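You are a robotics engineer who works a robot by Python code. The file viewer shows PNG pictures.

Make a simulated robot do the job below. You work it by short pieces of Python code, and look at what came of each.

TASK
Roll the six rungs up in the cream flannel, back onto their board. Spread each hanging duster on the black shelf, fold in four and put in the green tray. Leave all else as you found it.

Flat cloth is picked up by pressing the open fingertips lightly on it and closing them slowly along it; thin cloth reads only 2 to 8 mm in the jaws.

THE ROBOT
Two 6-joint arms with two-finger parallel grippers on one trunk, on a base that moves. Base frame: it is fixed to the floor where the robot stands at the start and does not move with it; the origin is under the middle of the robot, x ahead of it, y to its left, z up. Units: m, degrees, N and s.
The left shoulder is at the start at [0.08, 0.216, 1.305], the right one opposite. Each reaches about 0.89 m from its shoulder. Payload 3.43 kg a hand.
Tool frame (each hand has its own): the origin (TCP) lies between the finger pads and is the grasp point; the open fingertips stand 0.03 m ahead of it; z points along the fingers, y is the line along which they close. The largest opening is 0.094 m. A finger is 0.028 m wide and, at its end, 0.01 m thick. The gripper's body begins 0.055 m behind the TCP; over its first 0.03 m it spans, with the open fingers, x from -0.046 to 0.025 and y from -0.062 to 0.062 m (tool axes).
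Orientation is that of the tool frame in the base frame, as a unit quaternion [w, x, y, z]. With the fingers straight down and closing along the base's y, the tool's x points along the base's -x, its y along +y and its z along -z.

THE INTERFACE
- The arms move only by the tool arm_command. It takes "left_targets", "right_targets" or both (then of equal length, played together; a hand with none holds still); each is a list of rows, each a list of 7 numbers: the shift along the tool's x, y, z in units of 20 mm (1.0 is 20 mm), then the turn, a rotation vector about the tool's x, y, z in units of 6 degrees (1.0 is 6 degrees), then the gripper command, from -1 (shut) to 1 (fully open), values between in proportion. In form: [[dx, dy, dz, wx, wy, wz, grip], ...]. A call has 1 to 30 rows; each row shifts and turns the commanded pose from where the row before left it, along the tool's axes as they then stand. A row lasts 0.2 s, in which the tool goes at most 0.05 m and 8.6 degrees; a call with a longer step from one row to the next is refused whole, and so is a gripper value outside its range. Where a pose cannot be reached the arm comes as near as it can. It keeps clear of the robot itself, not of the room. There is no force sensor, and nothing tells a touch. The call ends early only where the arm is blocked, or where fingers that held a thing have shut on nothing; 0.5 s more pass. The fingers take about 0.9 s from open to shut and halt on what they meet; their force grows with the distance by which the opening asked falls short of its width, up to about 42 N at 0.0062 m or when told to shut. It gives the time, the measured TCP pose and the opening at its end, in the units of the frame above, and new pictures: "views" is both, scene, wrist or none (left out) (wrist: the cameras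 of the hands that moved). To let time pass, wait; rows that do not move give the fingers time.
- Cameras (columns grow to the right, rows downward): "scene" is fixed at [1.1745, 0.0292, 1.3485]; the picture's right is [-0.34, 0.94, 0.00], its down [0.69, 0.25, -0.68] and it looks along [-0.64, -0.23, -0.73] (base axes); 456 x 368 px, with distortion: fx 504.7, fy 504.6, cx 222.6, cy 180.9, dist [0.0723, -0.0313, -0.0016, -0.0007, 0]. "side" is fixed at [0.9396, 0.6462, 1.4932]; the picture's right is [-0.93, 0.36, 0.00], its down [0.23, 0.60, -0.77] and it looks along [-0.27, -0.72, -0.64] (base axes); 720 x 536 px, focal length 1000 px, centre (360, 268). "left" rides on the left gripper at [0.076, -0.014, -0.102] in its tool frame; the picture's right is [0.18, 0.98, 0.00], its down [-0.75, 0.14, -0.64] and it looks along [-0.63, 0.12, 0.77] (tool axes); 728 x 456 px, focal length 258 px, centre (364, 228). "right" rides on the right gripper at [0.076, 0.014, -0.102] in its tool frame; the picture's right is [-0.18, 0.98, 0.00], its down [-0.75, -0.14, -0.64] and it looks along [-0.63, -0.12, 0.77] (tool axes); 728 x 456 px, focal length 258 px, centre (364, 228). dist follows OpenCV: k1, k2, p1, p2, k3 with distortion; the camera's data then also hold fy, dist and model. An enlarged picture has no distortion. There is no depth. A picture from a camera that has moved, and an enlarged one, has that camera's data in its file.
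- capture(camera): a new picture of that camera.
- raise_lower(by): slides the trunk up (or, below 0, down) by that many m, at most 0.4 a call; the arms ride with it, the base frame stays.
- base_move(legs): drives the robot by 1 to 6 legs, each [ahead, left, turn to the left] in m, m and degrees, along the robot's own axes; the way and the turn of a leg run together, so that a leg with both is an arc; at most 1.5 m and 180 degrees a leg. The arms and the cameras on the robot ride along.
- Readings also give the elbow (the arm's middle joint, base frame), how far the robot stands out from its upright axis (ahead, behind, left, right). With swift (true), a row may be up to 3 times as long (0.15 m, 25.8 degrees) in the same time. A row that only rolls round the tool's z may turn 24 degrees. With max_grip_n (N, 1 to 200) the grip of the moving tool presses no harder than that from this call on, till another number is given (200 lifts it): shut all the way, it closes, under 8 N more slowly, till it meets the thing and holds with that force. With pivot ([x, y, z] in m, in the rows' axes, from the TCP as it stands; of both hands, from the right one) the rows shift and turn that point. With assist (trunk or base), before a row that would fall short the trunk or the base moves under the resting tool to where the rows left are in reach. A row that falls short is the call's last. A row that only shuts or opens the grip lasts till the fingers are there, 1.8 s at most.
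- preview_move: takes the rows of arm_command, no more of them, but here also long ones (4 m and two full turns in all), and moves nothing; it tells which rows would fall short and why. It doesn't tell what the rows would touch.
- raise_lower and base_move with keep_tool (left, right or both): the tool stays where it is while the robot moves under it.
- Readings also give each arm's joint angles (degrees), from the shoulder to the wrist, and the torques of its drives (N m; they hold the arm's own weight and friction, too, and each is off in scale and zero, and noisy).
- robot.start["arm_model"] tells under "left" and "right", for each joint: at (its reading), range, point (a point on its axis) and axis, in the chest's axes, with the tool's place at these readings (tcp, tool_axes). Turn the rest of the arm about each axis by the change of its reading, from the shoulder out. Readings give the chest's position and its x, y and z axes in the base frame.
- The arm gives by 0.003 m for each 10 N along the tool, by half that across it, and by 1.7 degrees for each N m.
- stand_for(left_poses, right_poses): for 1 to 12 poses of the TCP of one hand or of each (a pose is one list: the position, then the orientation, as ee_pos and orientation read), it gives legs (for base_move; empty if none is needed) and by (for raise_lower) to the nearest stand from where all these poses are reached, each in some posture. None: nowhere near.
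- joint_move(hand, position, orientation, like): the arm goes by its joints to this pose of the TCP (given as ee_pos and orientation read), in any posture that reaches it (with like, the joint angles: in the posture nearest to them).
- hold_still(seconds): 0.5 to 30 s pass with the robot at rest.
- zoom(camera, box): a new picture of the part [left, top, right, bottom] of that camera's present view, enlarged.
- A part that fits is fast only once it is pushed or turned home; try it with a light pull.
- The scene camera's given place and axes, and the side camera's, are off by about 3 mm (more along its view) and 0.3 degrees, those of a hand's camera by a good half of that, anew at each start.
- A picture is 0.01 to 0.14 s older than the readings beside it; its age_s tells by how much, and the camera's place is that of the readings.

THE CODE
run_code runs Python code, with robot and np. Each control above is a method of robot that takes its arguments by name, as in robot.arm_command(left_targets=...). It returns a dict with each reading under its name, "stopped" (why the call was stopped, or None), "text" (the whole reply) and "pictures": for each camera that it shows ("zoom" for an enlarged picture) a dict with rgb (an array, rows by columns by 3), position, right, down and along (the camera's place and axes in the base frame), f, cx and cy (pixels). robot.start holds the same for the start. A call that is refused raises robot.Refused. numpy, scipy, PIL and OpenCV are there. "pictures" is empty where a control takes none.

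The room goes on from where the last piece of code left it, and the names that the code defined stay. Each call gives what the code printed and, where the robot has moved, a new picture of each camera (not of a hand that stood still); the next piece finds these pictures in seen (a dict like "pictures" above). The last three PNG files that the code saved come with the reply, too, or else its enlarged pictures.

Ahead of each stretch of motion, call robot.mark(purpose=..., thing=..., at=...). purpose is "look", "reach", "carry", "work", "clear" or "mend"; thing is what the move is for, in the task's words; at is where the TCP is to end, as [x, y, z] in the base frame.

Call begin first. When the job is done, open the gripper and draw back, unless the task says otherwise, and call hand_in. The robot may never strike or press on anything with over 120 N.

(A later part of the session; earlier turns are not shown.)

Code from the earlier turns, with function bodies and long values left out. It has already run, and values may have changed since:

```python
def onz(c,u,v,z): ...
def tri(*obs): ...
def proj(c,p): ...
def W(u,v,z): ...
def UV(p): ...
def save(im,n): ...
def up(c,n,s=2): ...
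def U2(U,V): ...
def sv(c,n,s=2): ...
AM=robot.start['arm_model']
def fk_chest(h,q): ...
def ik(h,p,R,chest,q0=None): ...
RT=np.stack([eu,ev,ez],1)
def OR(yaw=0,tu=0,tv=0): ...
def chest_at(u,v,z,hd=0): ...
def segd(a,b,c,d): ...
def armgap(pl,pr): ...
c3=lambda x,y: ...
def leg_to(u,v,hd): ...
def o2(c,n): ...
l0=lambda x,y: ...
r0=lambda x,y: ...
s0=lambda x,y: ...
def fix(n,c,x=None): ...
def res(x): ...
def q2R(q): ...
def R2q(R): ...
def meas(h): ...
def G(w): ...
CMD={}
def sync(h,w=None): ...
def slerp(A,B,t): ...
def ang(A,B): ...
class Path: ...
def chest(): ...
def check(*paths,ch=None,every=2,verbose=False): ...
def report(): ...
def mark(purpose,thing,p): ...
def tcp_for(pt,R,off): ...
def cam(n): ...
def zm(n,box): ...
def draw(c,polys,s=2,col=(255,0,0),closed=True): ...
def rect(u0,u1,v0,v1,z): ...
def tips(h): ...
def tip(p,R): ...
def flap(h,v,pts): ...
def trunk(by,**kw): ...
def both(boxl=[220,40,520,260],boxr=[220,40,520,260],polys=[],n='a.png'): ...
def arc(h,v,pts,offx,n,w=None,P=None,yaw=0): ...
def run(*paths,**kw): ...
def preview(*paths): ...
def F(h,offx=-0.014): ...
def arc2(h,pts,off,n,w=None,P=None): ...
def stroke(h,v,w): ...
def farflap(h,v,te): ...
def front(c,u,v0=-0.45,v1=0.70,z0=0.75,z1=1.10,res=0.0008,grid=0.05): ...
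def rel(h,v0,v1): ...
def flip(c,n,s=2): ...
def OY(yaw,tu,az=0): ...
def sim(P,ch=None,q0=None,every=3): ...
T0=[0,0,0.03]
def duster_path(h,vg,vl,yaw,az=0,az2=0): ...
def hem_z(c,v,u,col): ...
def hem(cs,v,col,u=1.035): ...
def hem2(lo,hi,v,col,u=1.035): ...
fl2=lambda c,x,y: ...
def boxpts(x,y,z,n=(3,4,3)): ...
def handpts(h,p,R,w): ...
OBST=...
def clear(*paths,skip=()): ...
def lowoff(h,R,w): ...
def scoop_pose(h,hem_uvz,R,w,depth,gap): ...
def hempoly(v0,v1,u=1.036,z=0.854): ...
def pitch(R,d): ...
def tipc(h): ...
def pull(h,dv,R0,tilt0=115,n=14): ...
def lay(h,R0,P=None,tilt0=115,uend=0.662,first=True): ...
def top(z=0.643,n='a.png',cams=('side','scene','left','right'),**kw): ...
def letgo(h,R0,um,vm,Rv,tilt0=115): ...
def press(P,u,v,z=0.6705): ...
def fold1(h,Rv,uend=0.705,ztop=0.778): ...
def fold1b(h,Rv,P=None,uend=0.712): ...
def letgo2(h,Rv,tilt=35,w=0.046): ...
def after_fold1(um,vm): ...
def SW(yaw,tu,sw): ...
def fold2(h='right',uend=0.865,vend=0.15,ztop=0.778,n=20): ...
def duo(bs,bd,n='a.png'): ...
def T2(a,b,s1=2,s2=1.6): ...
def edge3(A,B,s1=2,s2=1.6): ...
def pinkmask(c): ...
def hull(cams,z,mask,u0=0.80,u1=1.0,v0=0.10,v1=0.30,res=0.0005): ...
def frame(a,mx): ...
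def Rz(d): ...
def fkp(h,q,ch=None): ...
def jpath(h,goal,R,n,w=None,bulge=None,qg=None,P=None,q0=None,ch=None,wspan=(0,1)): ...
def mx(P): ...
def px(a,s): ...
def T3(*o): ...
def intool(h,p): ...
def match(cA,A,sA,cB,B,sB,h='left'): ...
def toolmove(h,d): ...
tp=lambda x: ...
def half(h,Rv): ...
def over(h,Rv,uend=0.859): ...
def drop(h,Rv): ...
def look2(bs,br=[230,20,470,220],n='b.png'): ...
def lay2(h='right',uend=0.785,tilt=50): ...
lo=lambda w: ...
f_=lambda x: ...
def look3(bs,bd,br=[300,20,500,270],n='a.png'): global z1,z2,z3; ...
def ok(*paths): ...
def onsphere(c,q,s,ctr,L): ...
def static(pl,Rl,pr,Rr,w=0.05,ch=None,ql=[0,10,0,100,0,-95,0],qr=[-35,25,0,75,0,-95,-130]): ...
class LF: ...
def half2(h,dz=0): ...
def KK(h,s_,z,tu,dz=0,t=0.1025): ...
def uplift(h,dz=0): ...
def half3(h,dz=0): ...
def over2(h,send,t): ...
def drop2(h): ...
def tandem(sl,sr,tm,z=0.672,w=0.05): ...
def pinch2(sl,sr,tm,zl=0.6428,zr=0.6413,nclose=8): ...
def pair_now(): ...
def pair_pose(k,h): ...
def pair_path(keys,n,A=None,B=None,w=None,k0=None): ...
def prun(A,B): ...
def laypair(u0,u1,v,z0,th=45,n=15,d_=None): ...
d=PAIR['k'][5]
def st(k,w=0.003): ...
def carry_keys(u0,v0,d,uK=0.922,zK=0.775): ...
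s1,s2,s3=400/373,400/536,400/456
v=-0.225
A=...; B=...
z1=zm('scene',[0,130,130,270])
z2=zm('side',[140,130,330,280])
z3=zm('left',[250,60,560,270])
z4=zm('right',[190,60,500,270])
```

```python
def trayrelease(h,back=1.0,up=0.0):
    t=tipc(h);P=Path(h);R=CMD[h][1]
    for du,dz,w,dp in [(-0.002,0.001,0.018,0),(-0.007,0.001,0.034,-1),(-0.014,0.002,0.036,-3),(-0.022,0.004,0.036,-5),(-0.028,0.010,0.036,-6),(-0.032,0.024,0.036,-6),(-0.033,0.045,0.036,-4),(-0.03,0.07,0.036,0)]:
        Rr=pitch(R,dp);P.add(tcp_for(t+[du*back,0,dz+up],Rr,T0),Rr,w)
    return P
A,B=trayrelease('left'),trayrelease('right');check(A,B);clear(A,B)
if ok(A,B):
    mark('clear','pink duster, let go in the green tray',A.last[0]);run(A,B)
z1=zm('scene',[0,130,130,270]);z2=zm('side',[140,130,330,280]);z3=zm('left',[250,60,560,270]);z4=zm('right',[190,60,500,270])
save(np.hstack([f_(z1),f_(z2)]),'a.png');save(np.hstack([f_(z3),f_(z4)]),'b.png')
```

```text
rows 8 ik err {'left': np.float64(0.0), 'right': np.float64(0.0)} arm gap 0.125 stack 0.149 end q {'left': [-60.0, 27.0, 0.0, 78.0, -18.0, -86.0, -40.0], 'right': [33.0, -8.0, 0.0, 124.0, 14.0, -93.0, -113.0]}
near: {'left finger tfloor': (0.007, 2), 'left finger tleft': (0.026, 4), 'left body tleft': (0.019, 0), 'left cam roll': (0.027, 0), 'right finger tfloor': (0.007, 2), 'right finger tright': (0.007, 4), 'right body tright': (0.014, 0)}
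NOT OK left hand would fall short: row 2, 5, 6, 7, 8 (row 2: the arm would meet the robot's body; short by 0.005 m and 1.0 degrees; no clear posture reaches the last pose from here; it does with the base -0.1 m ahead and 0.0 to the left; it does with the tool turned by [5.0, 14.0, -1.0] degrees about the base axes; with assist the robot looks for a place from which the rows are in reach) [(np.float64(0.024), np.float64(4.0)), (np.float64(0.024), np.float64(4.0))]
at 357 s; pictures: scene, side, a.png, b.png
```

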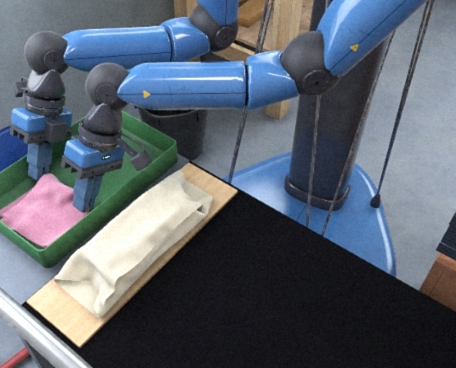

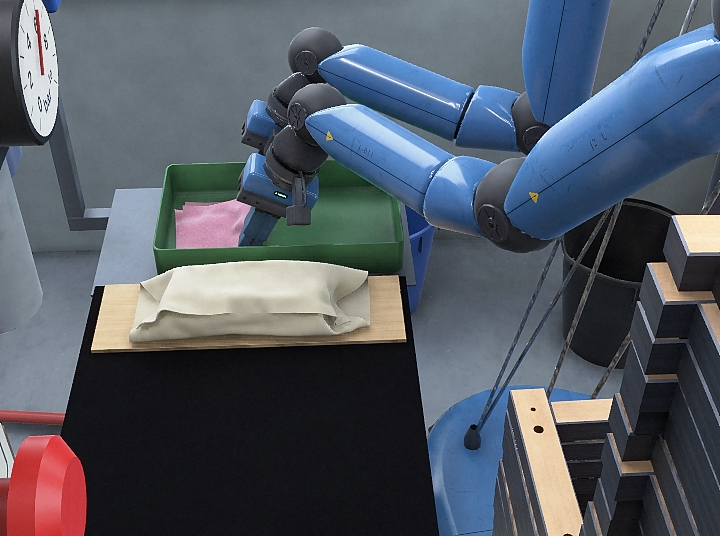

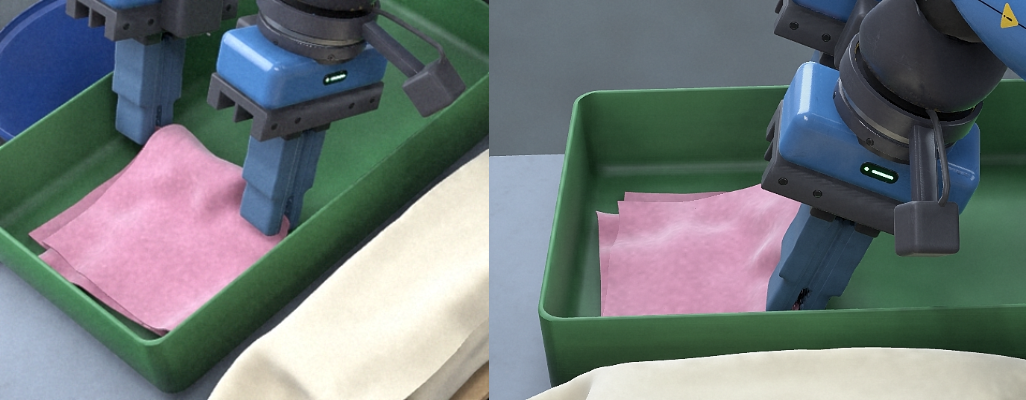

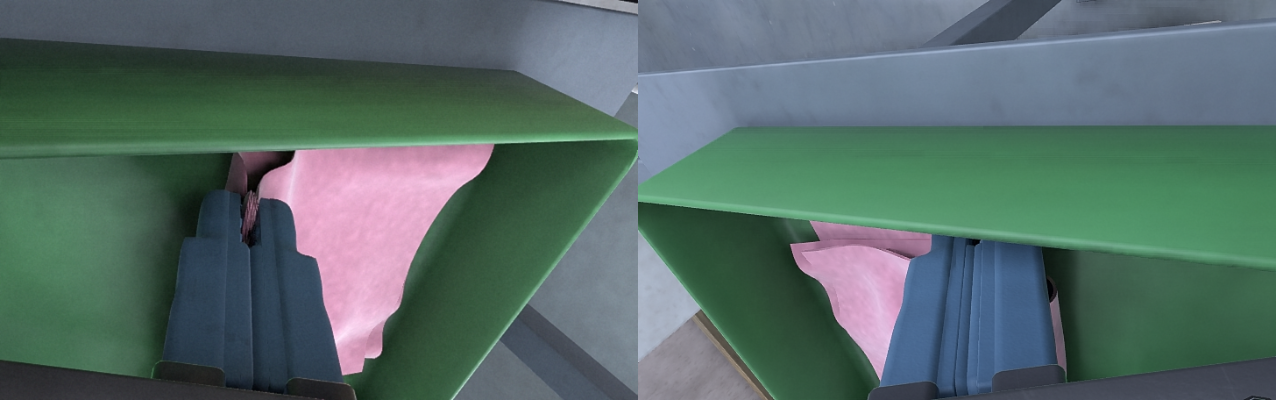

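```python
def trayrelease(h,up=0.0):
    t=tipc(h);P=Path(h);R=CMD[h][1]
    for du,dz,w,dp in [(0,0.001,0.018,-1),(-0.002,0.002,0.036,-3),(-0.005,0.003,0.05,-5),(-0.009,0.004,0.054,-7),(-0.012,0.010,0.054,-9),(-0.013,0.024,0.054,-9),(-0.009,0.045,0.054,-7),(0.002,0.07,0.054,-3)]:
        Rr=pitch(R,dp);P.add(tcp_for(t+[du,0,dz+up],Rr,T0),Rr,w)
    return P
A,B=trayrelease('left'),trayrelease('right');check(A,B);clear(A,B)
if ok(A,B):
    mark('clear','pink duster, let go in the green tray',A.last[0]);run(A,B)
    z1=zm('scene',[0,130,130,270]);z2=zm('side',[140,130,330,280]);z3=zm('left',[250,60,560,270]);z4=zm('right',[190,60,500,270])
    save(np.hstack([f_(z1),f_(z2)]),'a.png');save(np.hstack([f_(z3),f_(z4)]),'b.png')
```

```text
rows 8 ik err {'left': np.float64(0.0), 'right': np.float64(0.0)} arm gap 0.125 stack 0.149 end q {'left': [-56.0, 32.0, 0.0, 71.0, -15.0, -85.0, -43.0], 'right': [30.0, -2.0, 0.0, 118.0, 11.0, -96.0, -110.0]}
near: {'left finger tfloor': (0.008, 3), 'left finger tleft': (0.026, 4), 'left body tleft': (0.019, 0), 'left cam roll': (0.027, 0), 'right finger tfloor': (0.008, 3), 'right finger tright': (0.007, 4), 'right body tright': (0.014, 0)}
left [ 0.7847 -0.1617  0.7376] err [0.4 0.9 0. ] ang 0.3 w 0.0536 q [-56.  32.   0.  71. -15. -85. -43.] tq [-0.24, 18.21, -0.1, 7.83, -0.4, 0.17, -0.14]
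right [ 0.7848 -0.2892  0.737 ] err [ 0.5 -1.7 -0.6] ang 0.4 w 0.0539 q [  30.   -2.    0.  118.   12.  -96. -110.] tq [-0.21, 5.33, -1.22, 9.35, 0.43, 0.6, 0.07]
t 359.4 chest [0.2965 0.0302 1.1815] stopped None
at 359 s; pictures: scene, right, left, side, a.png, b.png
```

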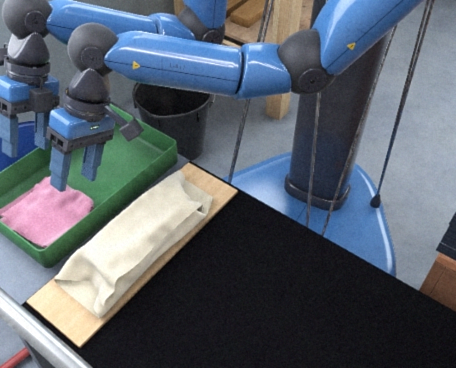

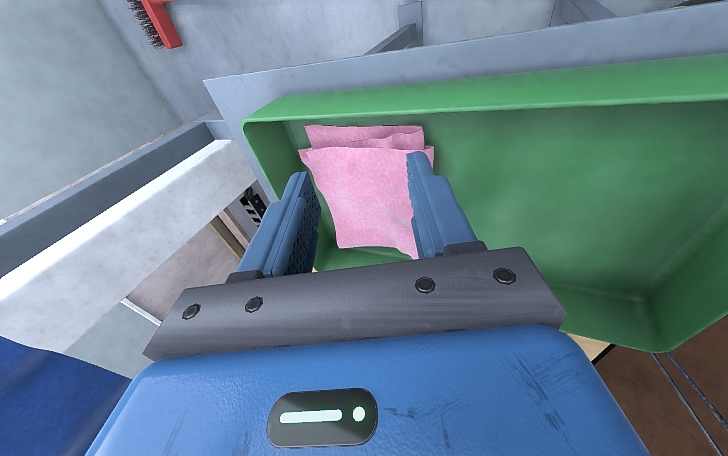

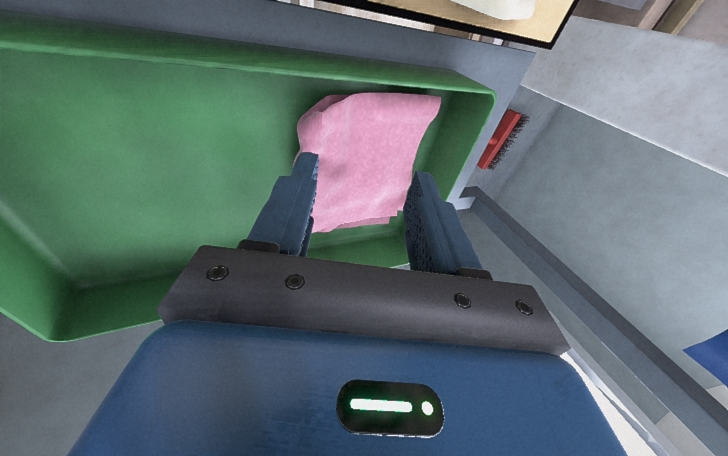

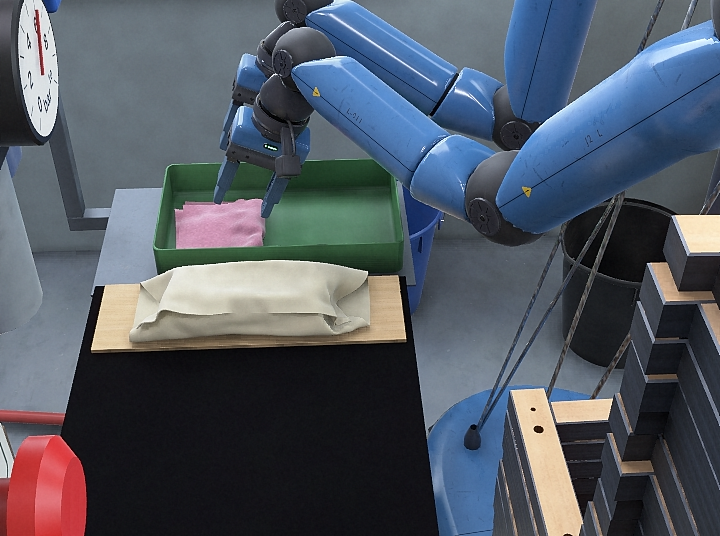

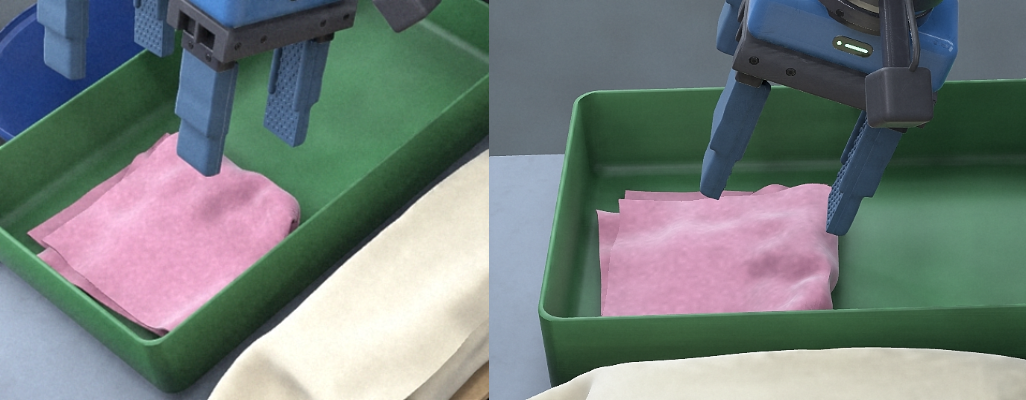

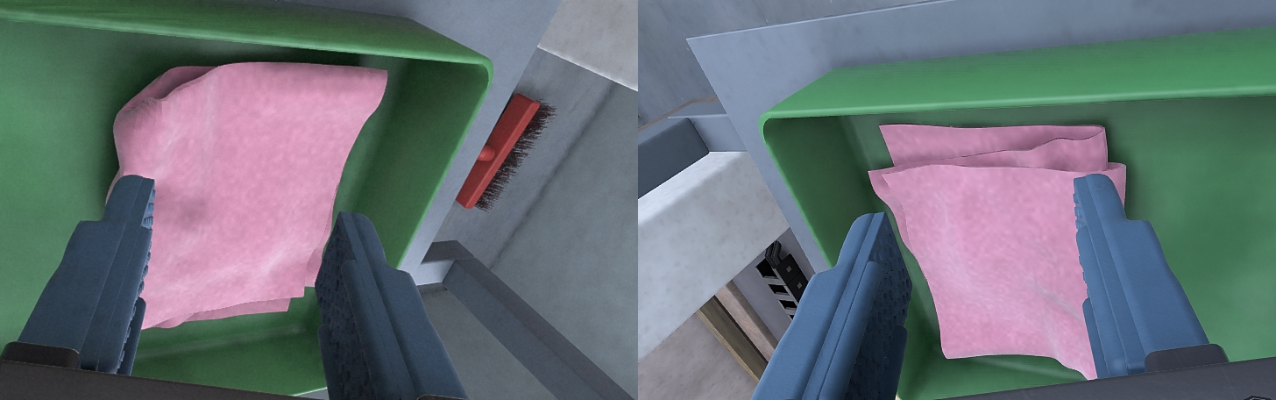

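```python
s1,s2,s3=400/373,400/536,400/456
print('top corner',T3((z1,(42,252),s1),(z2,(598-489,210),s2),(z4,(868-638,171),s3)))
print('bottom corner',T3((z1,(57,215),s1),(z2,(624-489,191),s2),(z4,(880-638,125),s3)))
print('left far corner',T3((z1,(170,332),s1),(z3,(387,70),s3)))
print('fold right',T3((z2,(830-489,184),s2),(z4,(1125-638,165),s3)))
top(z=0.632,u0=0.72,u1=0.93,v0=-0.33,v1=-0.10,res=0.0005,grid=0.02)
```

```text
top corner (array([ 0.8999, -0.2633,  0.6341]), [0.0055, 0.0024, 0.0041])
bottom corner (array([ 0.8822, -0.2835,  0.633 ]), [0.0125, 0.0081, 0.0072])
left far corner (array([ 0.8875, -0.1355,  0.6446]), [0.0046, 0.0046])
fold right (array([ 0.774 , -0.2725,  0.6389]), [0.0031, 0.0031])
at 359 s; pictures: a.png
```

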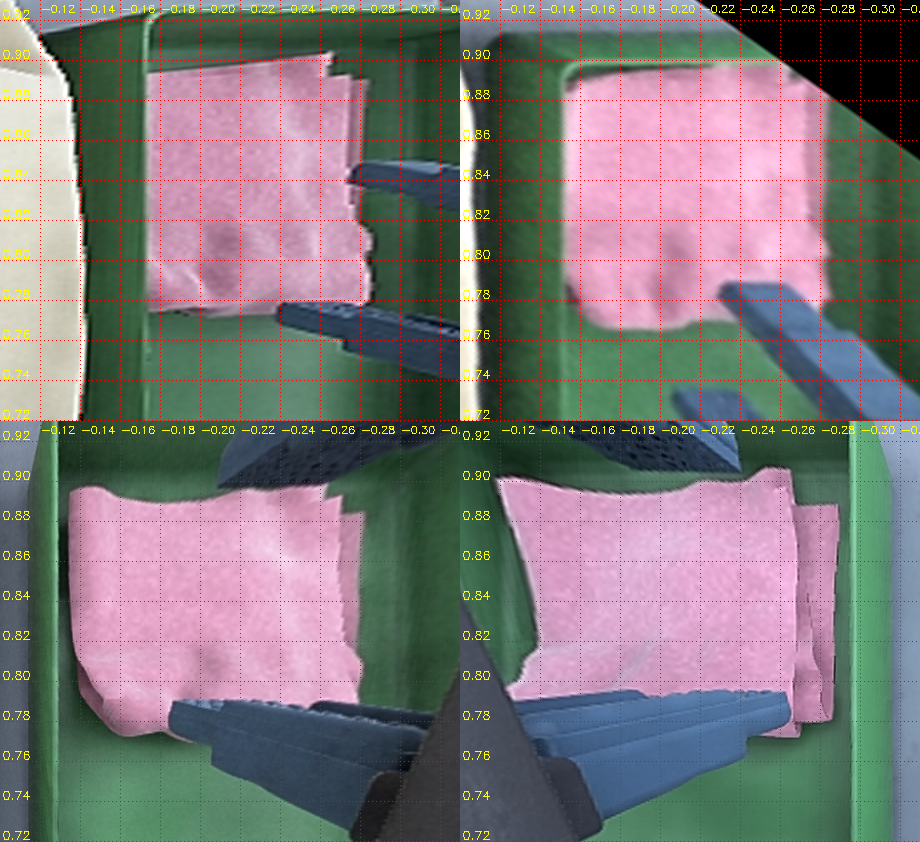

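```python
OBST['pinkpack']=(0.77,0.90,-0.28,-0.135,0.6,0.645)
RL,RR=SW(-90,115,28),SW(90,115,20)
hl,hr=np.array([1.036,0.490,0.8525]),np.array([1.035,0.30,0.857])
for h,hem,R in (('left',hl,RL),('right',hr,RR)):
    print(h,scoop_pose(h,hem,R,0.07,-0.010,0.012),scoop_pose(h,hem,R,0.07,-0.04,0.012),RT.T@R[:,2])
```

```text
left [0.9943 0.4712 0.8584] [0.9703 0.4571 0.8472] [0.8002 0.4695 0.3731]
right [0.9912 0.2863 0.862 ] [0.9657 0.2761 0.85  ] [0.8517 0.342  0.3971]
at 359 s; pictures: none, as the robot has not moved
```

```python
print(np.array(AM['left']['range']).tolist(),np.array(AM['right']['range']).tolist())
gl=scoop_pose('left',hl,RL,0.07,-0.04,0.012)+[0,0,0.045];gr=scoop_pose('right',hr,RR,0.07,-0.04,0.012)+[0,0,0.045]
for h,g,R in (('left',gl,RL),('right',gr,RR)):
    for q5 in (-140,0,140):
        for q6 in (-40,40):
            for q7 in (-120,0,120):
                q,e,_=ik(h,RT@g,R,chest(),[0,20,0,80,q5,q6,q7])
                if e<0.5: print(h,q.round())
```

```text
[[-107.0, 107.0], [-66.0, 124.0], [0.0, 0.0], [13.0, 147.0], [-164.0, 164.0], [-115.0, 115.0], [-172.0, 172.0]] [[-107.0, 107.0], [-66.0, 124.0], [0.0, 0.0], [13.0, 147.0], [-164.0, 164.0], [-115.0, 115.0], [-172.0, 172.0]]
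left [   6.   19.    0.   72. -143.  -27.   62.]
left [   6.   19.    0.   72. -143.  -27.   62.]
left [   6.   19.    0.   72. -143.  -27.   62.]
left [   6.   19.    0.   72.   37.   27. -118.]
left [   6.   19.    0.   72. -143.  -27.   62.]
left [   6.   19.    0.   72. -143.  -27.   62.]
left [   6.   19.    0.   72.   37.   27. -118.]
left [   6.   19.    0.   72. -143.  -27.   62.]
left [   6.   19.    0.   72.   37.   27. -118.]
left [   6.   19.    0.   72.   37.   27. -118.]
left [   6.   19.    0.   72.   37.   27. -118.]
left [   6.   19.    0.   72.   37.   27. -118.]
right [ -37.   35.    0.   45. -147.  -40.   45.]
right [ -37.   35.    0.   45. -147.  -40.   45.]
right [ -37.   35.    0.   45. -147.  -40.   45.]
right [ -37.   35.    0.   45.   33.   40. -135.]
right [ -37.   35.    0.   45. -147.  -40.   45.]
right [ -37.   35.    0.   45. -147.  -40.   45.]
right [ -37.   35.    0.   45.   33.   40. -135.]
right [ -37.   35.    0.   45. -147.  -40.   45.]
right [ -37.   35.    0.   45.   33.   40. -135.]
right [ -37.   35.    0.   45.   33.   40. -135.]
right [ -37.   35.    0.   45.   33.   40. -135.]
right [ -37.   35.    0.   45.   33.   40. -135.]
at 359 s; pictures: none, as the robot has not moved
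```

```python
ql=[6,19,0,72,-143,-27,62];qr=[-37,35,0,45,-147,-40,45]
def show(P,every=3):
    for i,x in enumerate(P.P):
        if i%every==0 or i==len(P): a=RT.T@x[1][:,2];print(' ',P.h,i,tp(x).round(3),'tilt',round(np.degrees(np.arccos(-a[2]))),'az',round(np.degrees(np.arctan2(a[1],a[0]))))
A=jpath('left',gl,RL,26,w=0.07,qg=ql,bulge=[0,-3,0,22,25,10,-22]);B=jpath('right',gr,RR,26,w=0.07,qg=qr,bulge=[0,-3,0,16,30,10,-28])
show(A);show(B);check(A,B);clear(A,B);print(mx(A),mx(B),ok(A,B))
```

```text
left 0 [ 0.796 -0.164  0.71 ] tilt 23 az -8
  left 3 [ 0.859 -0.138  0.751] tilt 35 az -12
  left 6 [ 0.931 -0.077  0.809] tilt 50 az -8
  left 9 [0.99  0.022 0.873] tilt 65 az 2
  left 12 [1.019 0.142 0.929] tilt 81 az 14
  left 15 [1.021 0.256 0.967] tilt 94 az 25
  left 18 [1.01  0.347 0.979] tilt 104 az 33
  left 21 [1.001 0.411 0.965] tilt 111 az 35
  left 24 [0.996 0.453 0.93 ] tilt 113 az 33
  left 26 [0.994 0.471 0.903] tilt 112 az 30
  right 0 [ 0.796 -0.286  0.71 ] tilt 23 az 8
  right 3 [ 0.842 -0.276  0.728] tilt 30 az -2
  right 6 [ 0.896 -0.26   0.751] tilt 38 az -10
  right 9 [ 0.952 -0.235  0.776] tilt 48 az -17
  right 12 [ 1.003 -0.196  0.805] tilt 60 az -23
  right 15 [ 1.043 -0.133  0.841] tilt 74 az -25
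  right 18 [ 1.064 -0.037  0.88 ] tilt 90 az -20
  right 21 [1.058 0.089 0.909] tilt 104 az -8
  right 24 [1.023 0.217 0.914] tilt 112 az 10
  right 26 [0.991 0.286 0.907] tilt 113 az 22
rows 26 ik err {'left': np.float64(0.0), 'right': np.float64(0.0)} arm gap 0.125 stack 0.081 end q {'left': [6.0, 19.0, 0.0, 72.0, -143.0, -27.0, 62.0], 'right': [-37.0, 35.0, 0.0, 45.0, -147.0, -40.0, 45.0]}
near: {'left finger rail': (0.008, 17), 'left finger dusters': (0.0, 13), 'right finger rail': (0.009, 22), 'right finger dusters': (0.0, 13), 'right finger tright': (0.021, 0), 'right body dusters': (0.028, 16)}
(np.float64(0.043), np.float64(6.7)) (np.float64(0.042), np.float64(6.5)) True
at 359 s; pictures: scene, side
```

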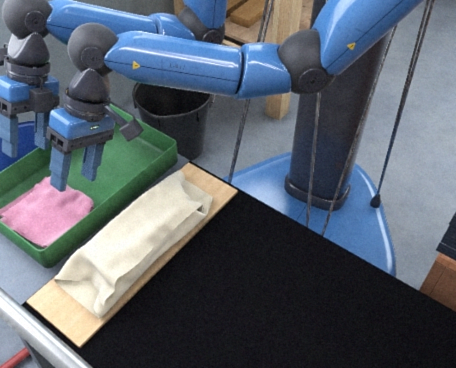

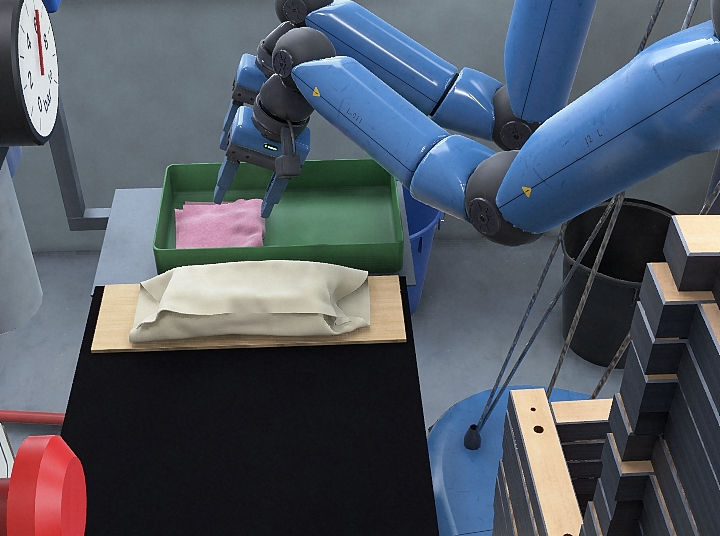

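```python
el=tp((gl,RL,0));er=tp((gr,RR,0))
A=arc2('left',[(0.825,-0.08,0.785,SW(-90,38,0)),(0.875,0.12,0.85,SW(-90,70,18)),(0.935,0.33,0.888,SW(-90,99,28)),(*el,RL)],T0,26,w=0.07)
B=arc2('right',[(0.825,-0.22,0.785,SW(90,38,0)),(0.875,-0.05,0.85,SW(90,70,-2)),(0.935,0.145,0.89,SW(90,99,8)),(*er,RR)],T0,26,w=0.07)
sim(A);sim(B);check(A,B);clear(A,B);print(mx(A),mx(B),ok(A,B))
```

```text
0 [ 0.784 -0.163  0.738] [-56.  32.   0.  71. -15. -85. -43.] 0.0 elbow [0.49 0.09 0.89]
   3 [ 0.795 -0.125  0.774] [-55.  27.   0.  83. -20. -88. -46.] 0.0 elbow [0.48 0.11 0.88]
   6 [ 0.809 -0.069  0.815] [-52.  21.   0.  97. -28. -88. -51.] 0.0 elbow [0.47 0.14 0.86]
   9 [0.825 0.005 0.843] [-49.  15.   0. 105. -40. -82. -51.] 0.0 elbow [0.44 0.17 0.84]
   12 [0.845 0.095 0.858] [-42.   7.   0. 109. -52. -70. -47.] 0.0 elbow [0.42 0.21 0.83]
   15 [0.867 0.189 0.87 ] [-30.   2.   0. 109. -61. -53. -37.] 0.0 elbow [0.39 0.23 0.82]
   18 [0.895 0.279 0.881] [-17.   2.   0. 103. -75. -38. -19.] 0.0 elbow [0.4  0.24 0.82]
   21 [0.927 0.36  0.887] [ -6.   7.   0.  92. -98. -27.  10.] 0.0 elbow [0.43 0.26 0.83]
   24 [0.956 0.426 0.891] [   3.   14.    0.   80. -129.  -25.   45.] 0.0 elbow [0.47 0.28 0.84]
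   26 [0.97  0.457 0.892] [   6.   19.    0.   72. -143.  -27.   62.] 0.0 elbow [0.5  0.29 0.85]
left max step [ 4.  3.  0.  5. 11.  6. 12.] err 0.0 J5 -143.0 -15.0 J7 -52.0 62.0
   0 [ 0.784 -0.287  0.738] [  30.   -2.    0.  118.   11.  -96. -110.] 0.0 elbow [ 0.43 -0.18  0.82]
   3 [ 0.795 -0.257  0.774] [  24.   -4.    0.  125.   10.  -93. -104.] 0.0 elbow [ 0.41 -0.18  0.82]
   6 [ 0.81  -0.208  0.817] [ 14.  -6.   0. 132.   4. -85. -96.] 0.0 elbow [ 0.4  -0.17  0.82]
   9 [ 0.827 -0.136  0.845] [ -2. -10.   0. 133.  -9. -70. -81.] 0.0 elbow [ 0.38 -0.18  0.82]
   12 [ 0.847 -0.049  0.86 ] [-20.  -8.   0. 126. -34. -55. -58.] 0.0 elbow [ 0.39 -0.18  0.82]
   15 [0.87  0.037 0.873] [-30.  -2.   0. 113. -54. -44. -41.] 0.0 elbow [ 0.42 -0.16  0.82]
   18 [0.897 0.119 0.883] [-35.   7.   0.  97. -81. -36. -16.] 0.0 elbow [ 0.46 -0.12  0.83]
   21 [0.927 0.191 0.89 ] [ -37.   17.    0.   78. -109.  -32.   10.] 0.0 elbow [ 0.5  -0.08  0.85]
   24 [0.953 0.248 0.893] [ -37.   28.    0.   59. -135.  -35.   34.] 0.0 elbow [ 0.55 -0.03  0.88]
   26 [0.966 0.276 0.895] [ -37.   35.    0.   45. -147.  -40.   45.] 0.0 elbow [ 0.57 -0.01  0.9 ]
right max step [ 6.  4.  0.  7. 10.  6. 10.] err 0.0 J5 -147.0 11.0 J7 -110.0 45.0
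rows 26 ik err {'left': np.float64(0.0), 'right': np.float64(0.0)} arm gap 0.079 stack 0.081 end q {'left': [6.0, 19.0, 0.0, 72.0, -143.0, -27.0, 62.0], 'right': [-37.0, 35.0, 0.0, 45.0, -147.0, -40.0, 45.0]}
near: {'left finger dusters': (0.006, 26), 'right finger dusters': (0.01, 26), 'right finger tright': (0.021, 0), 'hands': (0.009, 17)}
(np.float64(0.033), np.float64(5.6)) (np.float64(0.031), np.float64(5.2)) True
at 359 s; pictures: scene, side
```

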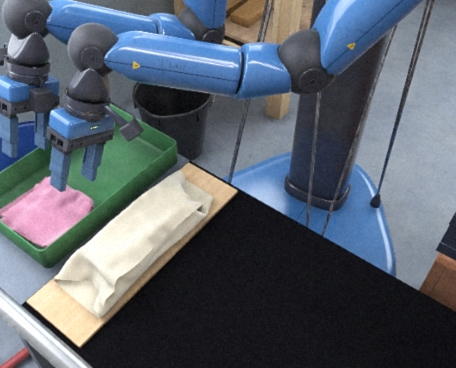

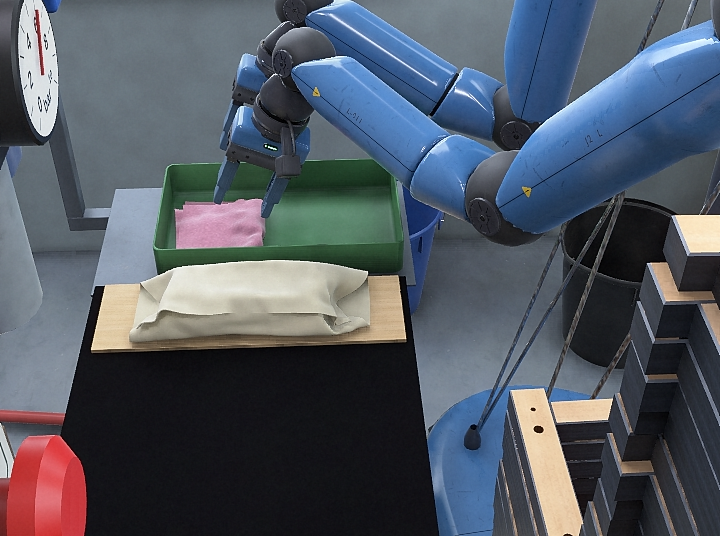

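```python
gl=scoop_pose('left',hl,RL,0.07,-0.048,0.012)+[0,0,0.045];gr=scoop_pose('right',hr,RR,0.07,-0.048,0.012)+[0,0,0.045]
el=tp((gl,RL,0));er=tp((gr,RR,0))
A=arc2('left',[(0.825,-0.06,0.785,SW(-90,38,0)),(0.87,0.15,0.85,SW(-90,70,15)),(0.925,0.35,0.885,SW(-90,99,26)),(*el,RL)],T0,26,w=0.07)
B=arc2('right',[(0.825,-0.22,0.785,SW(90,38,0)),(0.875,-0.05,0.85,SW(90,70,5)),(0.93,0.145,0.888,SW(90,99,15)),(*er,RR)],T0,26,w=0.07)
sim(A,every=0);sim(B,every=0);check(A,B);clear(A,B);print(mx(A),mx(B),ok(A,B))
```

```text
left max step [ 4.  3.  0.  5. 12.  6. 14.] err 0.0 J5 -143.0 -15.0 J7 -55.0 62.0
right max step [ 6.  4.  0.  7. 14.  6. 13.] err 0.0 J5 -146.0 11.0 J7 -110.0 44.0
rows 26 ik err {'left': np.float64(0.0), 'right': np.float64(0.0)} arm gap 0.125 stack 0.082 end q {'left': [6.0, 18.0, 0.0, 73.0, -143.0, -27.0, 62.0], 'right': [-37.0, 33.0, 0.0, 48.0, -146.0, -40.0, 44.0]}
near: {'left finger dusters': (0.012, 26), 'left finger tleft': (0.029, 1), 'right finger dusters': (0.017, 26), 'right finger tright': (0.021, 0)}
(np.float64(0.032), np.float64(5.2)) (np.float64(0.03), np.float64(5.2)) True
at 359 s; pictures: scene, side
```

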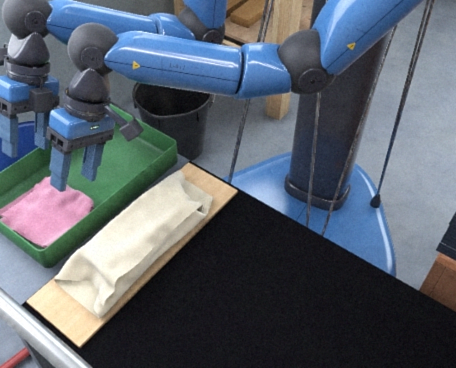

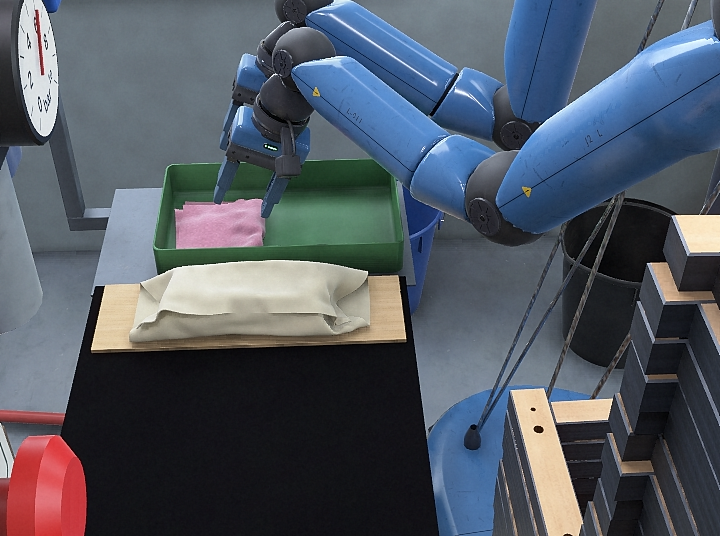

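```python
mark('reach','yellow duster, front hem',gl)
if run(A,B):
    hiL,hiR=cam('left'),cam('right');hzL,hzR=zm('left',[230,30,560,270]),zm('right',[170,30,500,270])
    mark('reach','yellow duster, front hem',gl-[0,0,0.045]);trunk(-0.045)
    loL,loR=cam('left'),cam('right');lzL,lzR=zm('left',[230,30,560,270]),zm('right',[170,30,500,270])
    save(np.vstack([np.hstack([hzL['rgb'],hzR['rgb']]),np.hstack([lzL['rgb'],lzR['rgb']])]),'a.png')
```

```text
left [0.9657 0.4538 0.8888] err [ 1.8  0.4 -0.4] ang 0.4 w 0.0706 q [   6.   18.    0.   73. -144.  -27.   62.] tq [-0.87, 14.52, 0.16, 8.63, -0.32, -0.89, -0.19]
right [0.9613 0.2719 0.8913] err [ 2.4 -1.4 -0.6] ang 0.3 w 0.0699 q [ -37.   33.    0.   47. -147.  -40.   45.] tq [-0.78, 13.38, -1.16, 10.81, -0.12, -0.82, 0.07]
t 365.1 chest [0.2965 0.0308 1.1815] stopped None
left [0.9654 0.4535 0.8441] err [ 1.6  0.2 -0. ] ang 0.5 w 0.0706 q [   6.   18.    0.   73. -143.  -27.   62.] tq [-0.54, 14.59, 0.17, 7.94, -0.37, -1.07, -0.15]
right [0.9611 0.2715 0.8474] err [ 2.2 -1.9  0.6] ang 0.3 w 0.0699 q [ -37.   33.    0.   47. -146.  -40.   44.] tq [-0.61, 14.32, -1.25, 10.38, -0.27, -0.96, 0.16]
t 366.3 chest [0.2962 0.0305 1.1364] stopped None
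at 366 s; pictures: scene, right, left, side, a.png
```

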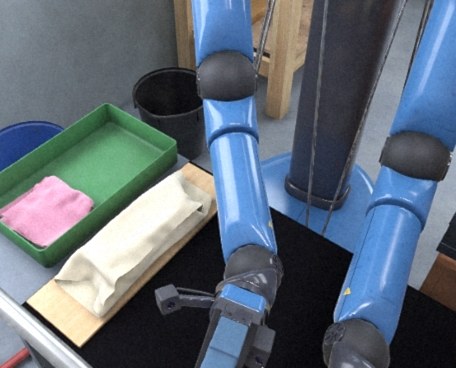

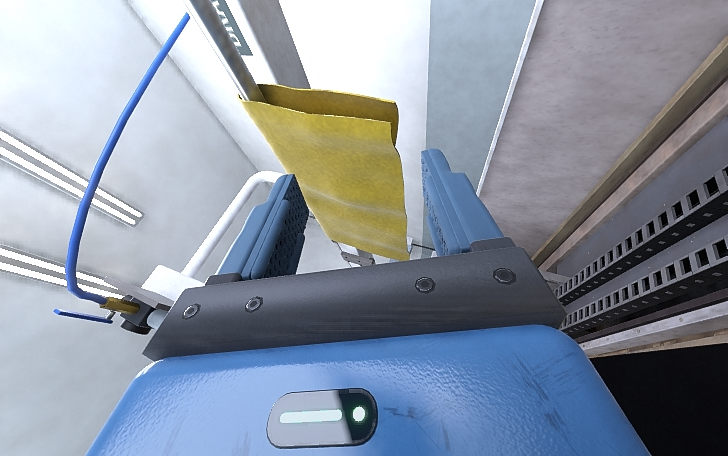

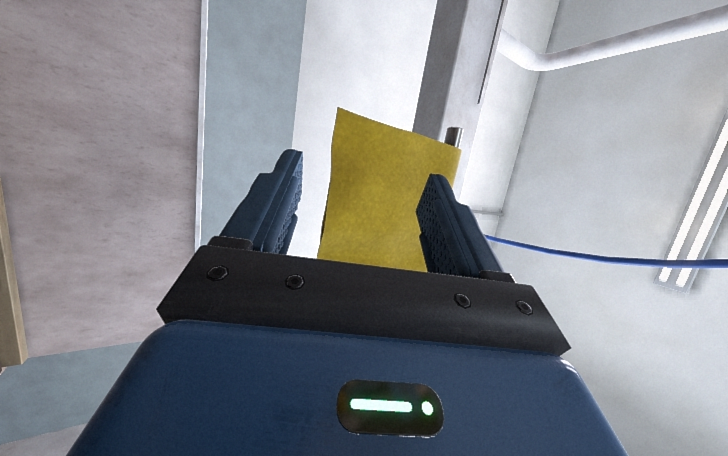

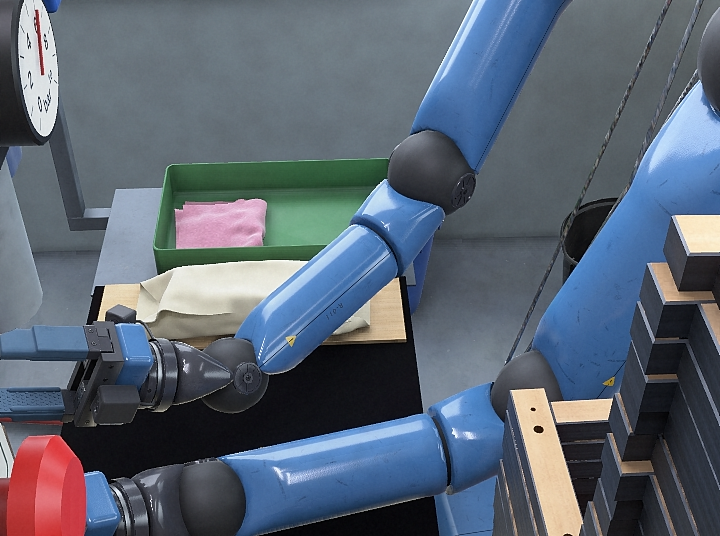

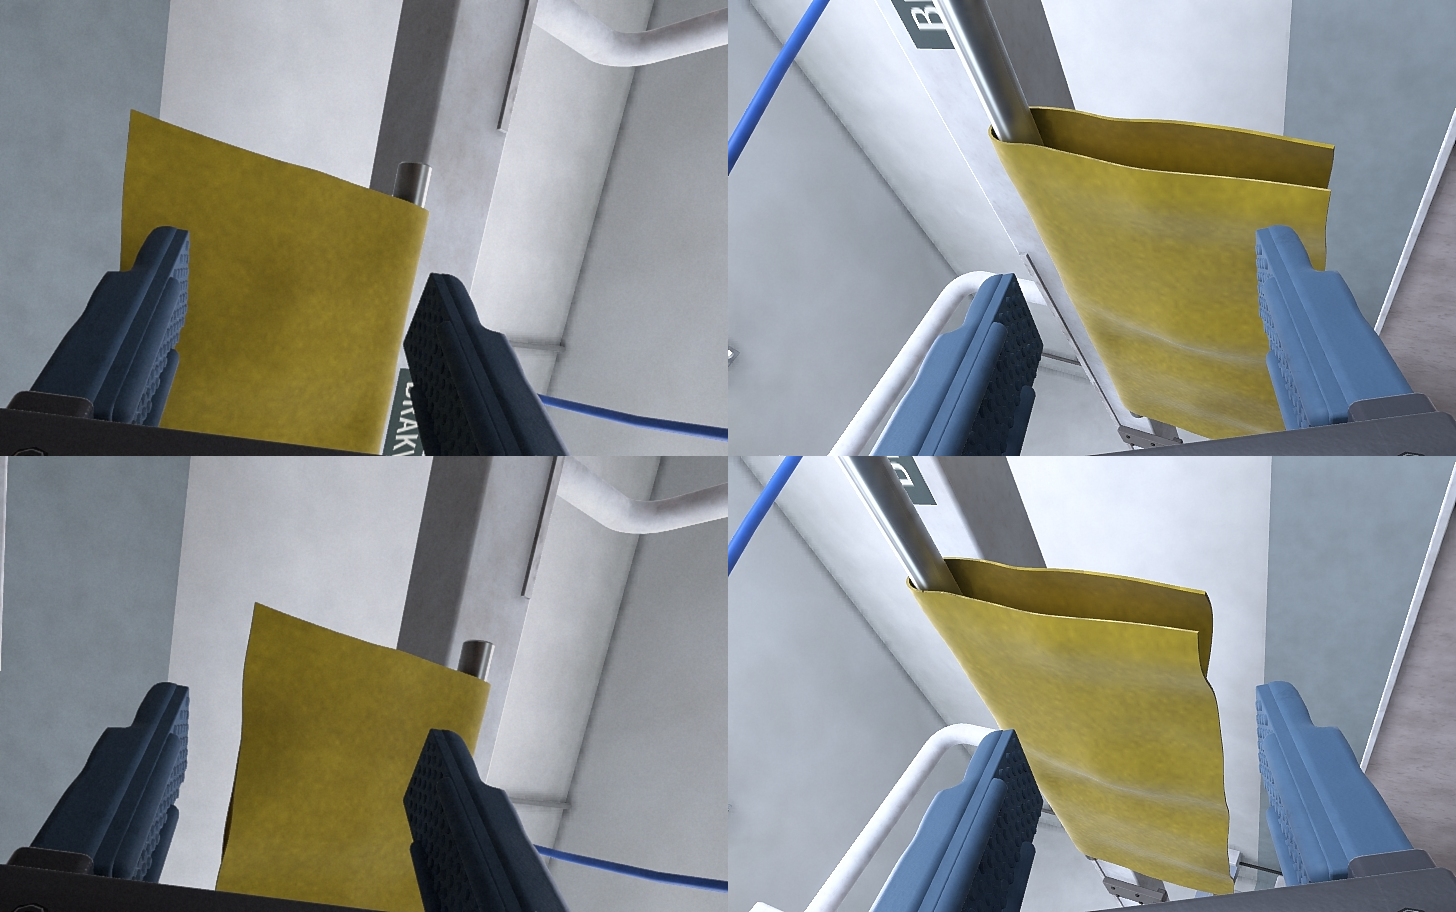

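```python
print('front left',T3((hzL,(131,109),1),(lzL,(255,602-456),1)))
print('front right',T3((hzR,(1331-728,190),1),(lzR,(1198-728,631-456),1)))
print('back right',T3((hzR,(1334-728,146),1),(lzR,(1206-728,593-456),1)))
print('front left by both',T3((hzL,(131,109),1),(lzL,(255,602-456),1),(lzR,(1234-728,893-456),1)))
for v_ in (0.29,0.30,0.31,0.32): print(v_,hem_z(lzR,v_,1.035,'yellow'))
for v_ in (0.48,0.49,0.50): print(v_,hem_z(lzL,v_,1.035,'yellow'))
```

```text
front left (array([1.0413, 0.517 , 0.8534]), [0.0, 0.0])
front right (array([1.0367, 0.279 , 0.8596]), [0.0003, 0.0003])
back right (array([1.0553, 0.2776, 0.8627]), [0.0, 0.0])
front left by both (array([1.0412, 0.517 , 0.8536]), [0.0001, 0.0002, 0.0003])
0.29 0.8562000000000037
0.3 0.8562000000000037
0.31 0.853800000000004
0.32 0.853400000000004
0.48 0.8510000000000043
0.49 0.8500000000000044
0.5 0.8502000000000044
at 366 s; pictures: none, as the robot has not moved
```

```python
def chz(z):
    c,R=chest();c=c.copy();c[2]=z;return c,R
for c_,rot,cz in [((0.805,0.187),-10,1.1815),((0.835,0.187),-10,1.1815),((0.835,0.187),-10,1.1365),((0.835,0.20),-10,1.1815),((0.835,0.20),-12,1.1815),((0.835,0.18),-8,1.1815),((0.835,0.17),0,1.1815),((0.835,0.17),-5,1.1815),((0.835,0.20),-12,1.1365)]:
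    F=LF(c_,rot);print(c_,rot,cz,end=' ');static(F.p(-0.05,0,0.642),OY(0,8,rot),F.p(0.072,0,0.642),OY(180,3,rot),ch=chz(cz))
print('near corner pinches')
for cz in (1.1365,1.16,1.1815):
    F=LF((0.835,0.187),-10);print(cz,end=' ');static(F.p(-0.18,0.1025,0.642),OY(-90,8,-10),F.p(-0.18,-0.1025,0.642),OY(90,8,-10),ch=chz(cz),ql=[0,0,0,110,0,-90,-90],qr=[-40,0,0,110,0,-90,-30])
```

```text
(0.805, 0.187) -10 1.1815 L [-15.   4.   0. 102.   0. -98.  -2.] 0.0 R [ -30.   41.    0.   46.   -2.  -85. -133.] 0.0 armgap 0.106 hands 0.039 wristL [0.72 0.2  0.87] wristR [0.86 0.18 0.88]
(0.835, 0.187) -10 1.1815 L [-15.   9.   0.  96.   0. -97.  -2.] 0.0 R [ -28.   49.    0.   30.   -2.  -77. -134.] 0.0 armgap 0.106 hands 0.039 wristL [0.75 0.2  0.87] wristR [0.89 0.18 0.88]
(0.835, 0.187) -10 1.1365 L [ -15.   10.    0.  102.    0. -105.   -2.] 0.0 R [ -28.   46.    0.   45.   -2.  -88. -135.] 0.0 armgap 0.102 hands 0.039 wristL [0.75 0.2  0.87] wristR [0.89 0.18 0.88]
(0.835, 0.2) -10 1.1815 L [-13.   9.   0.  96.   1. -97.  -4.] 0.0 R [ -29.   55.    0.   19.   -2.  -71. -133.] 0.0 armgap 0.111 hands 0.039 wristL [0.75 0.21 0.87] wristR [0.89 0.19 0.88]
(0.835, 0.2) -12 1.1815 L [-12.   9.   0.  96.   1. -97.  -7.] 0.0 R [ -29.   53.    0.   22.   -2.  -73. -131.] 0.0 armgap 0.113 hands 0.039 wristL [0.75 0.22 0.87] wristR [0.89 0.19 0.88]
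(0.835, 0.18) -8 1.1815 L [-16.   9.   0.  96.  -0. -97.   1.] 0.0 R [ -28.   48.    0.   32.   -2.  -78. -137.] 0.0 armgap 0.102 hands 0.039 wristL [0.75 0.19 0.87] wristR [0.89 0.17 0.88]
(0.835, 0.17) 0 1.1815 L [-19.   9.   0.  95.  -2. -97.  12.] 0.0 R [ -28.   48.    0.   33.   -2.  -78. -145.] 0.0 armgap 0.089 hands 0.039 wristL [0.75 0.17 0.87] wristR [0.89 0.17 0.88]
(0.835, 0.17) -5 1.1815 L [-18.   9.   0.  95.  -1. -97.   6.] 0.0 R [ -27.   46.    0.   35.   -2.  -79. -140.] 0.0 armgap 0.096 hands 0.039 wristL [0.75 0.18 0.87] wristR [0.89 0.16 0.88]
(0.835, 0.2) -12 1.1365 L [ -12.   10.    0.  103.    1. -105.   -6.] 0.0 R [ -29.   48.    0.   41.   -2.  -87. -132.] 0.0 armgap 0.107 hands 0.039 wristL [0.75 0.22 0.87] wristR [0.89 0.19 0.88]
near corner pinches
1.1365 L [   6.   -6.    0.  121.    3. -108. -112.] 0.0 R [ -48.    3.    0.  111.   -8. -111.  -28.] 0.0 armgap 0.189 hands 0.113 wristL [0.64 0.32 0.87] wristR [0.61 0.12 0.87]
1.16 L [   6.   -7.    0.  118.    3. -104. -112.] 0.0 R [ -48.    2.    0.  108.   -8. -107.  -27.] 0.0 armgap 0.189 hands 0.113 wristL [0.64 0.32 0.87] wristR [0.61 0.12 0.87]
1.1815 L [   6.   -8.    0.  115.    3. -100. -113.] 0.0 R [ -48.    1.    0.  105.   -7. -103.  -27.] 0.0 armgap 0.189 hands 0.113 wristL [0.64 0.32 0.87] wristR [0.61 0.12 0.87]
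at 366 s; pictures: none, as the robot has not moved
```

```python
hl,hr=np.array([1.040,0.495,0.8522]),np.array([1.036,0.301,0.856])
A=Path('left').to(scoop_pose('left',hl,RL,0.07,0.015,0.008),n=5).to(w=0,n=6,ease=False).wait(2)
B=Path('right').to(scoop_pose('right',hr,RR,0.07,0.013,0.008),n=5).to(w=0,n=6,ease=False).wait(2)
check(A,B);clear(A,B)
if ok(A,B):
    mark('reach','yellow duster, front corners',A.last[0]);run(A,B)
    both([230,30,560,270],[170,30,500,270])
```

```text
rows 13 ik err {'left': np.float64(0.0), 'right': np.float64(0.0)} arm gap 0.14 stack 0.072 end q {'left': [8.0, 28.0, 0.0, 61.0, -148.0, -27.0, 67.0], 'right': [-35.0, 50.0, 0.0, 21.0, -154.0, -47.0, 54.0]}
near: {'left finger dusters': (0.0, 5), 'right finger dusters': (0.0, 4)}
left [1.0186 0.4878 0.8712] err [ 2.  -0.1  0.1] ang 0.5 w 0.0056 q [   8.   29.    0.   60. -149.  -27.   68.] tq [-0.01, 17.94, 0.07, 8.2, -0.23, -1.04, -0.18]
right [1.0123 0.2927 0.8732] err [ 2.2 -2.5 -0.5] ang 0.2 w 0.0058 q [ -35.   50.    0.   22. -154.  -47.   54.] tq [-0.72, 16.18, -1.17, 10.15, -0.18, -1.06, 0.08]
t 371.8 chest [0.2965 0.0306 1.1364] stopped None
at 373 s; pictures: scene, right, left, side, a.png
```

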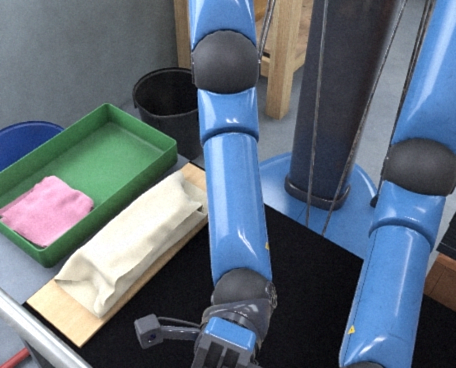

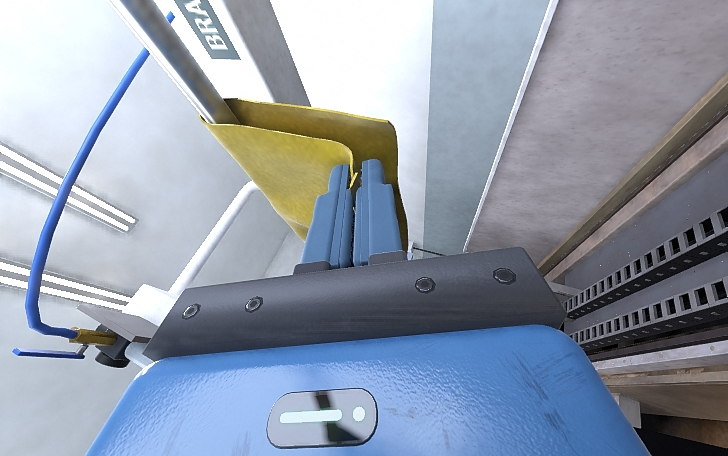

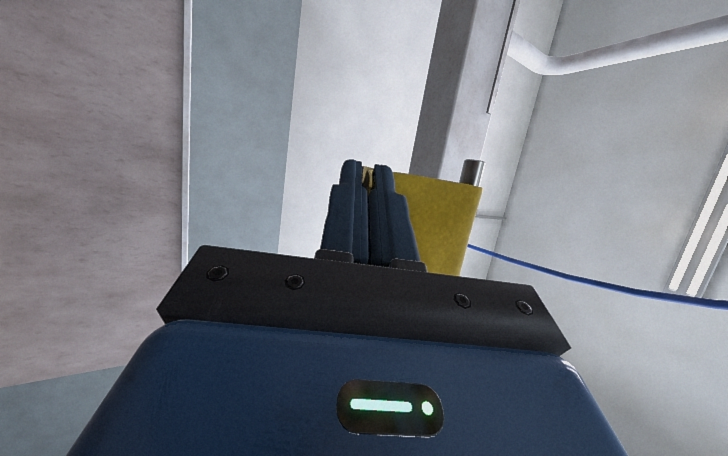

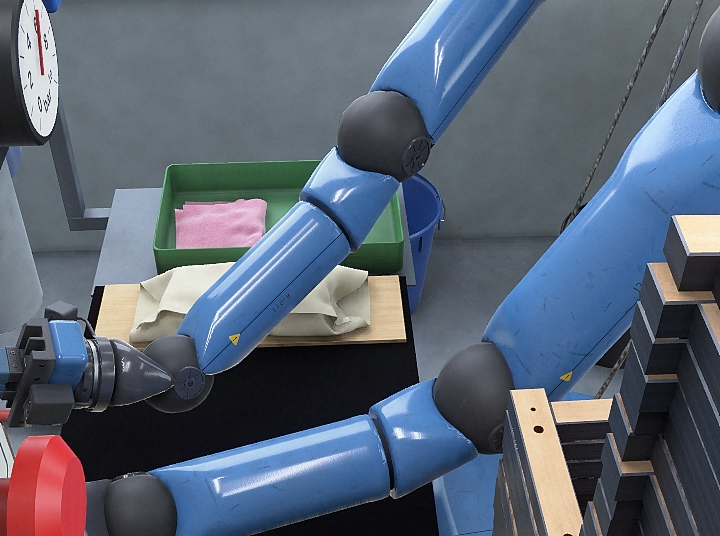

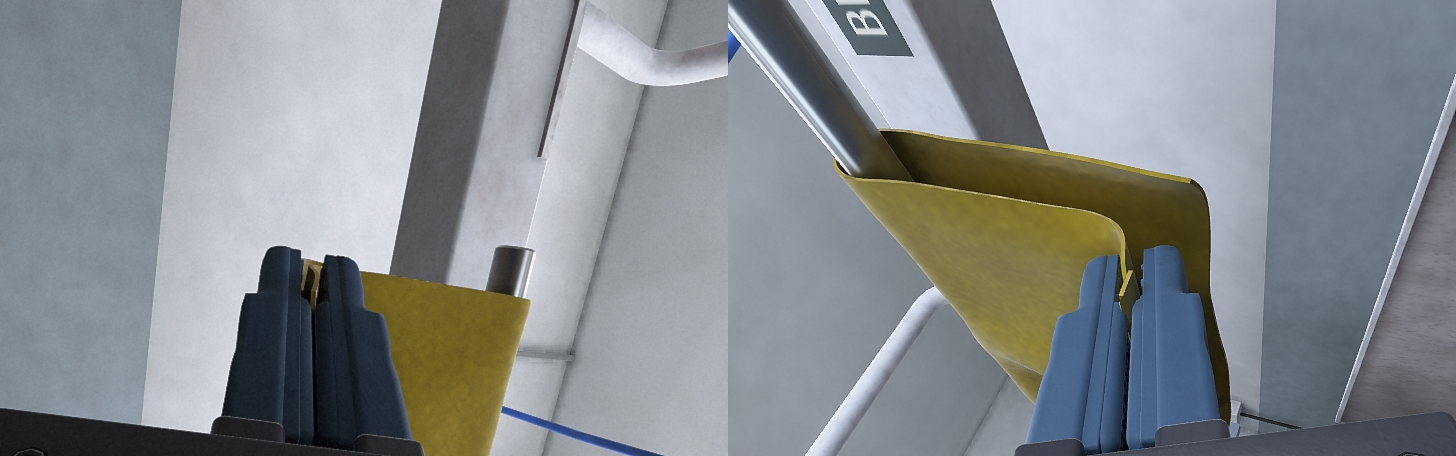

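```python
both([330,145,410,205],[320,135,410,205])
```

```text
at 376 s; pictures: a.png
```

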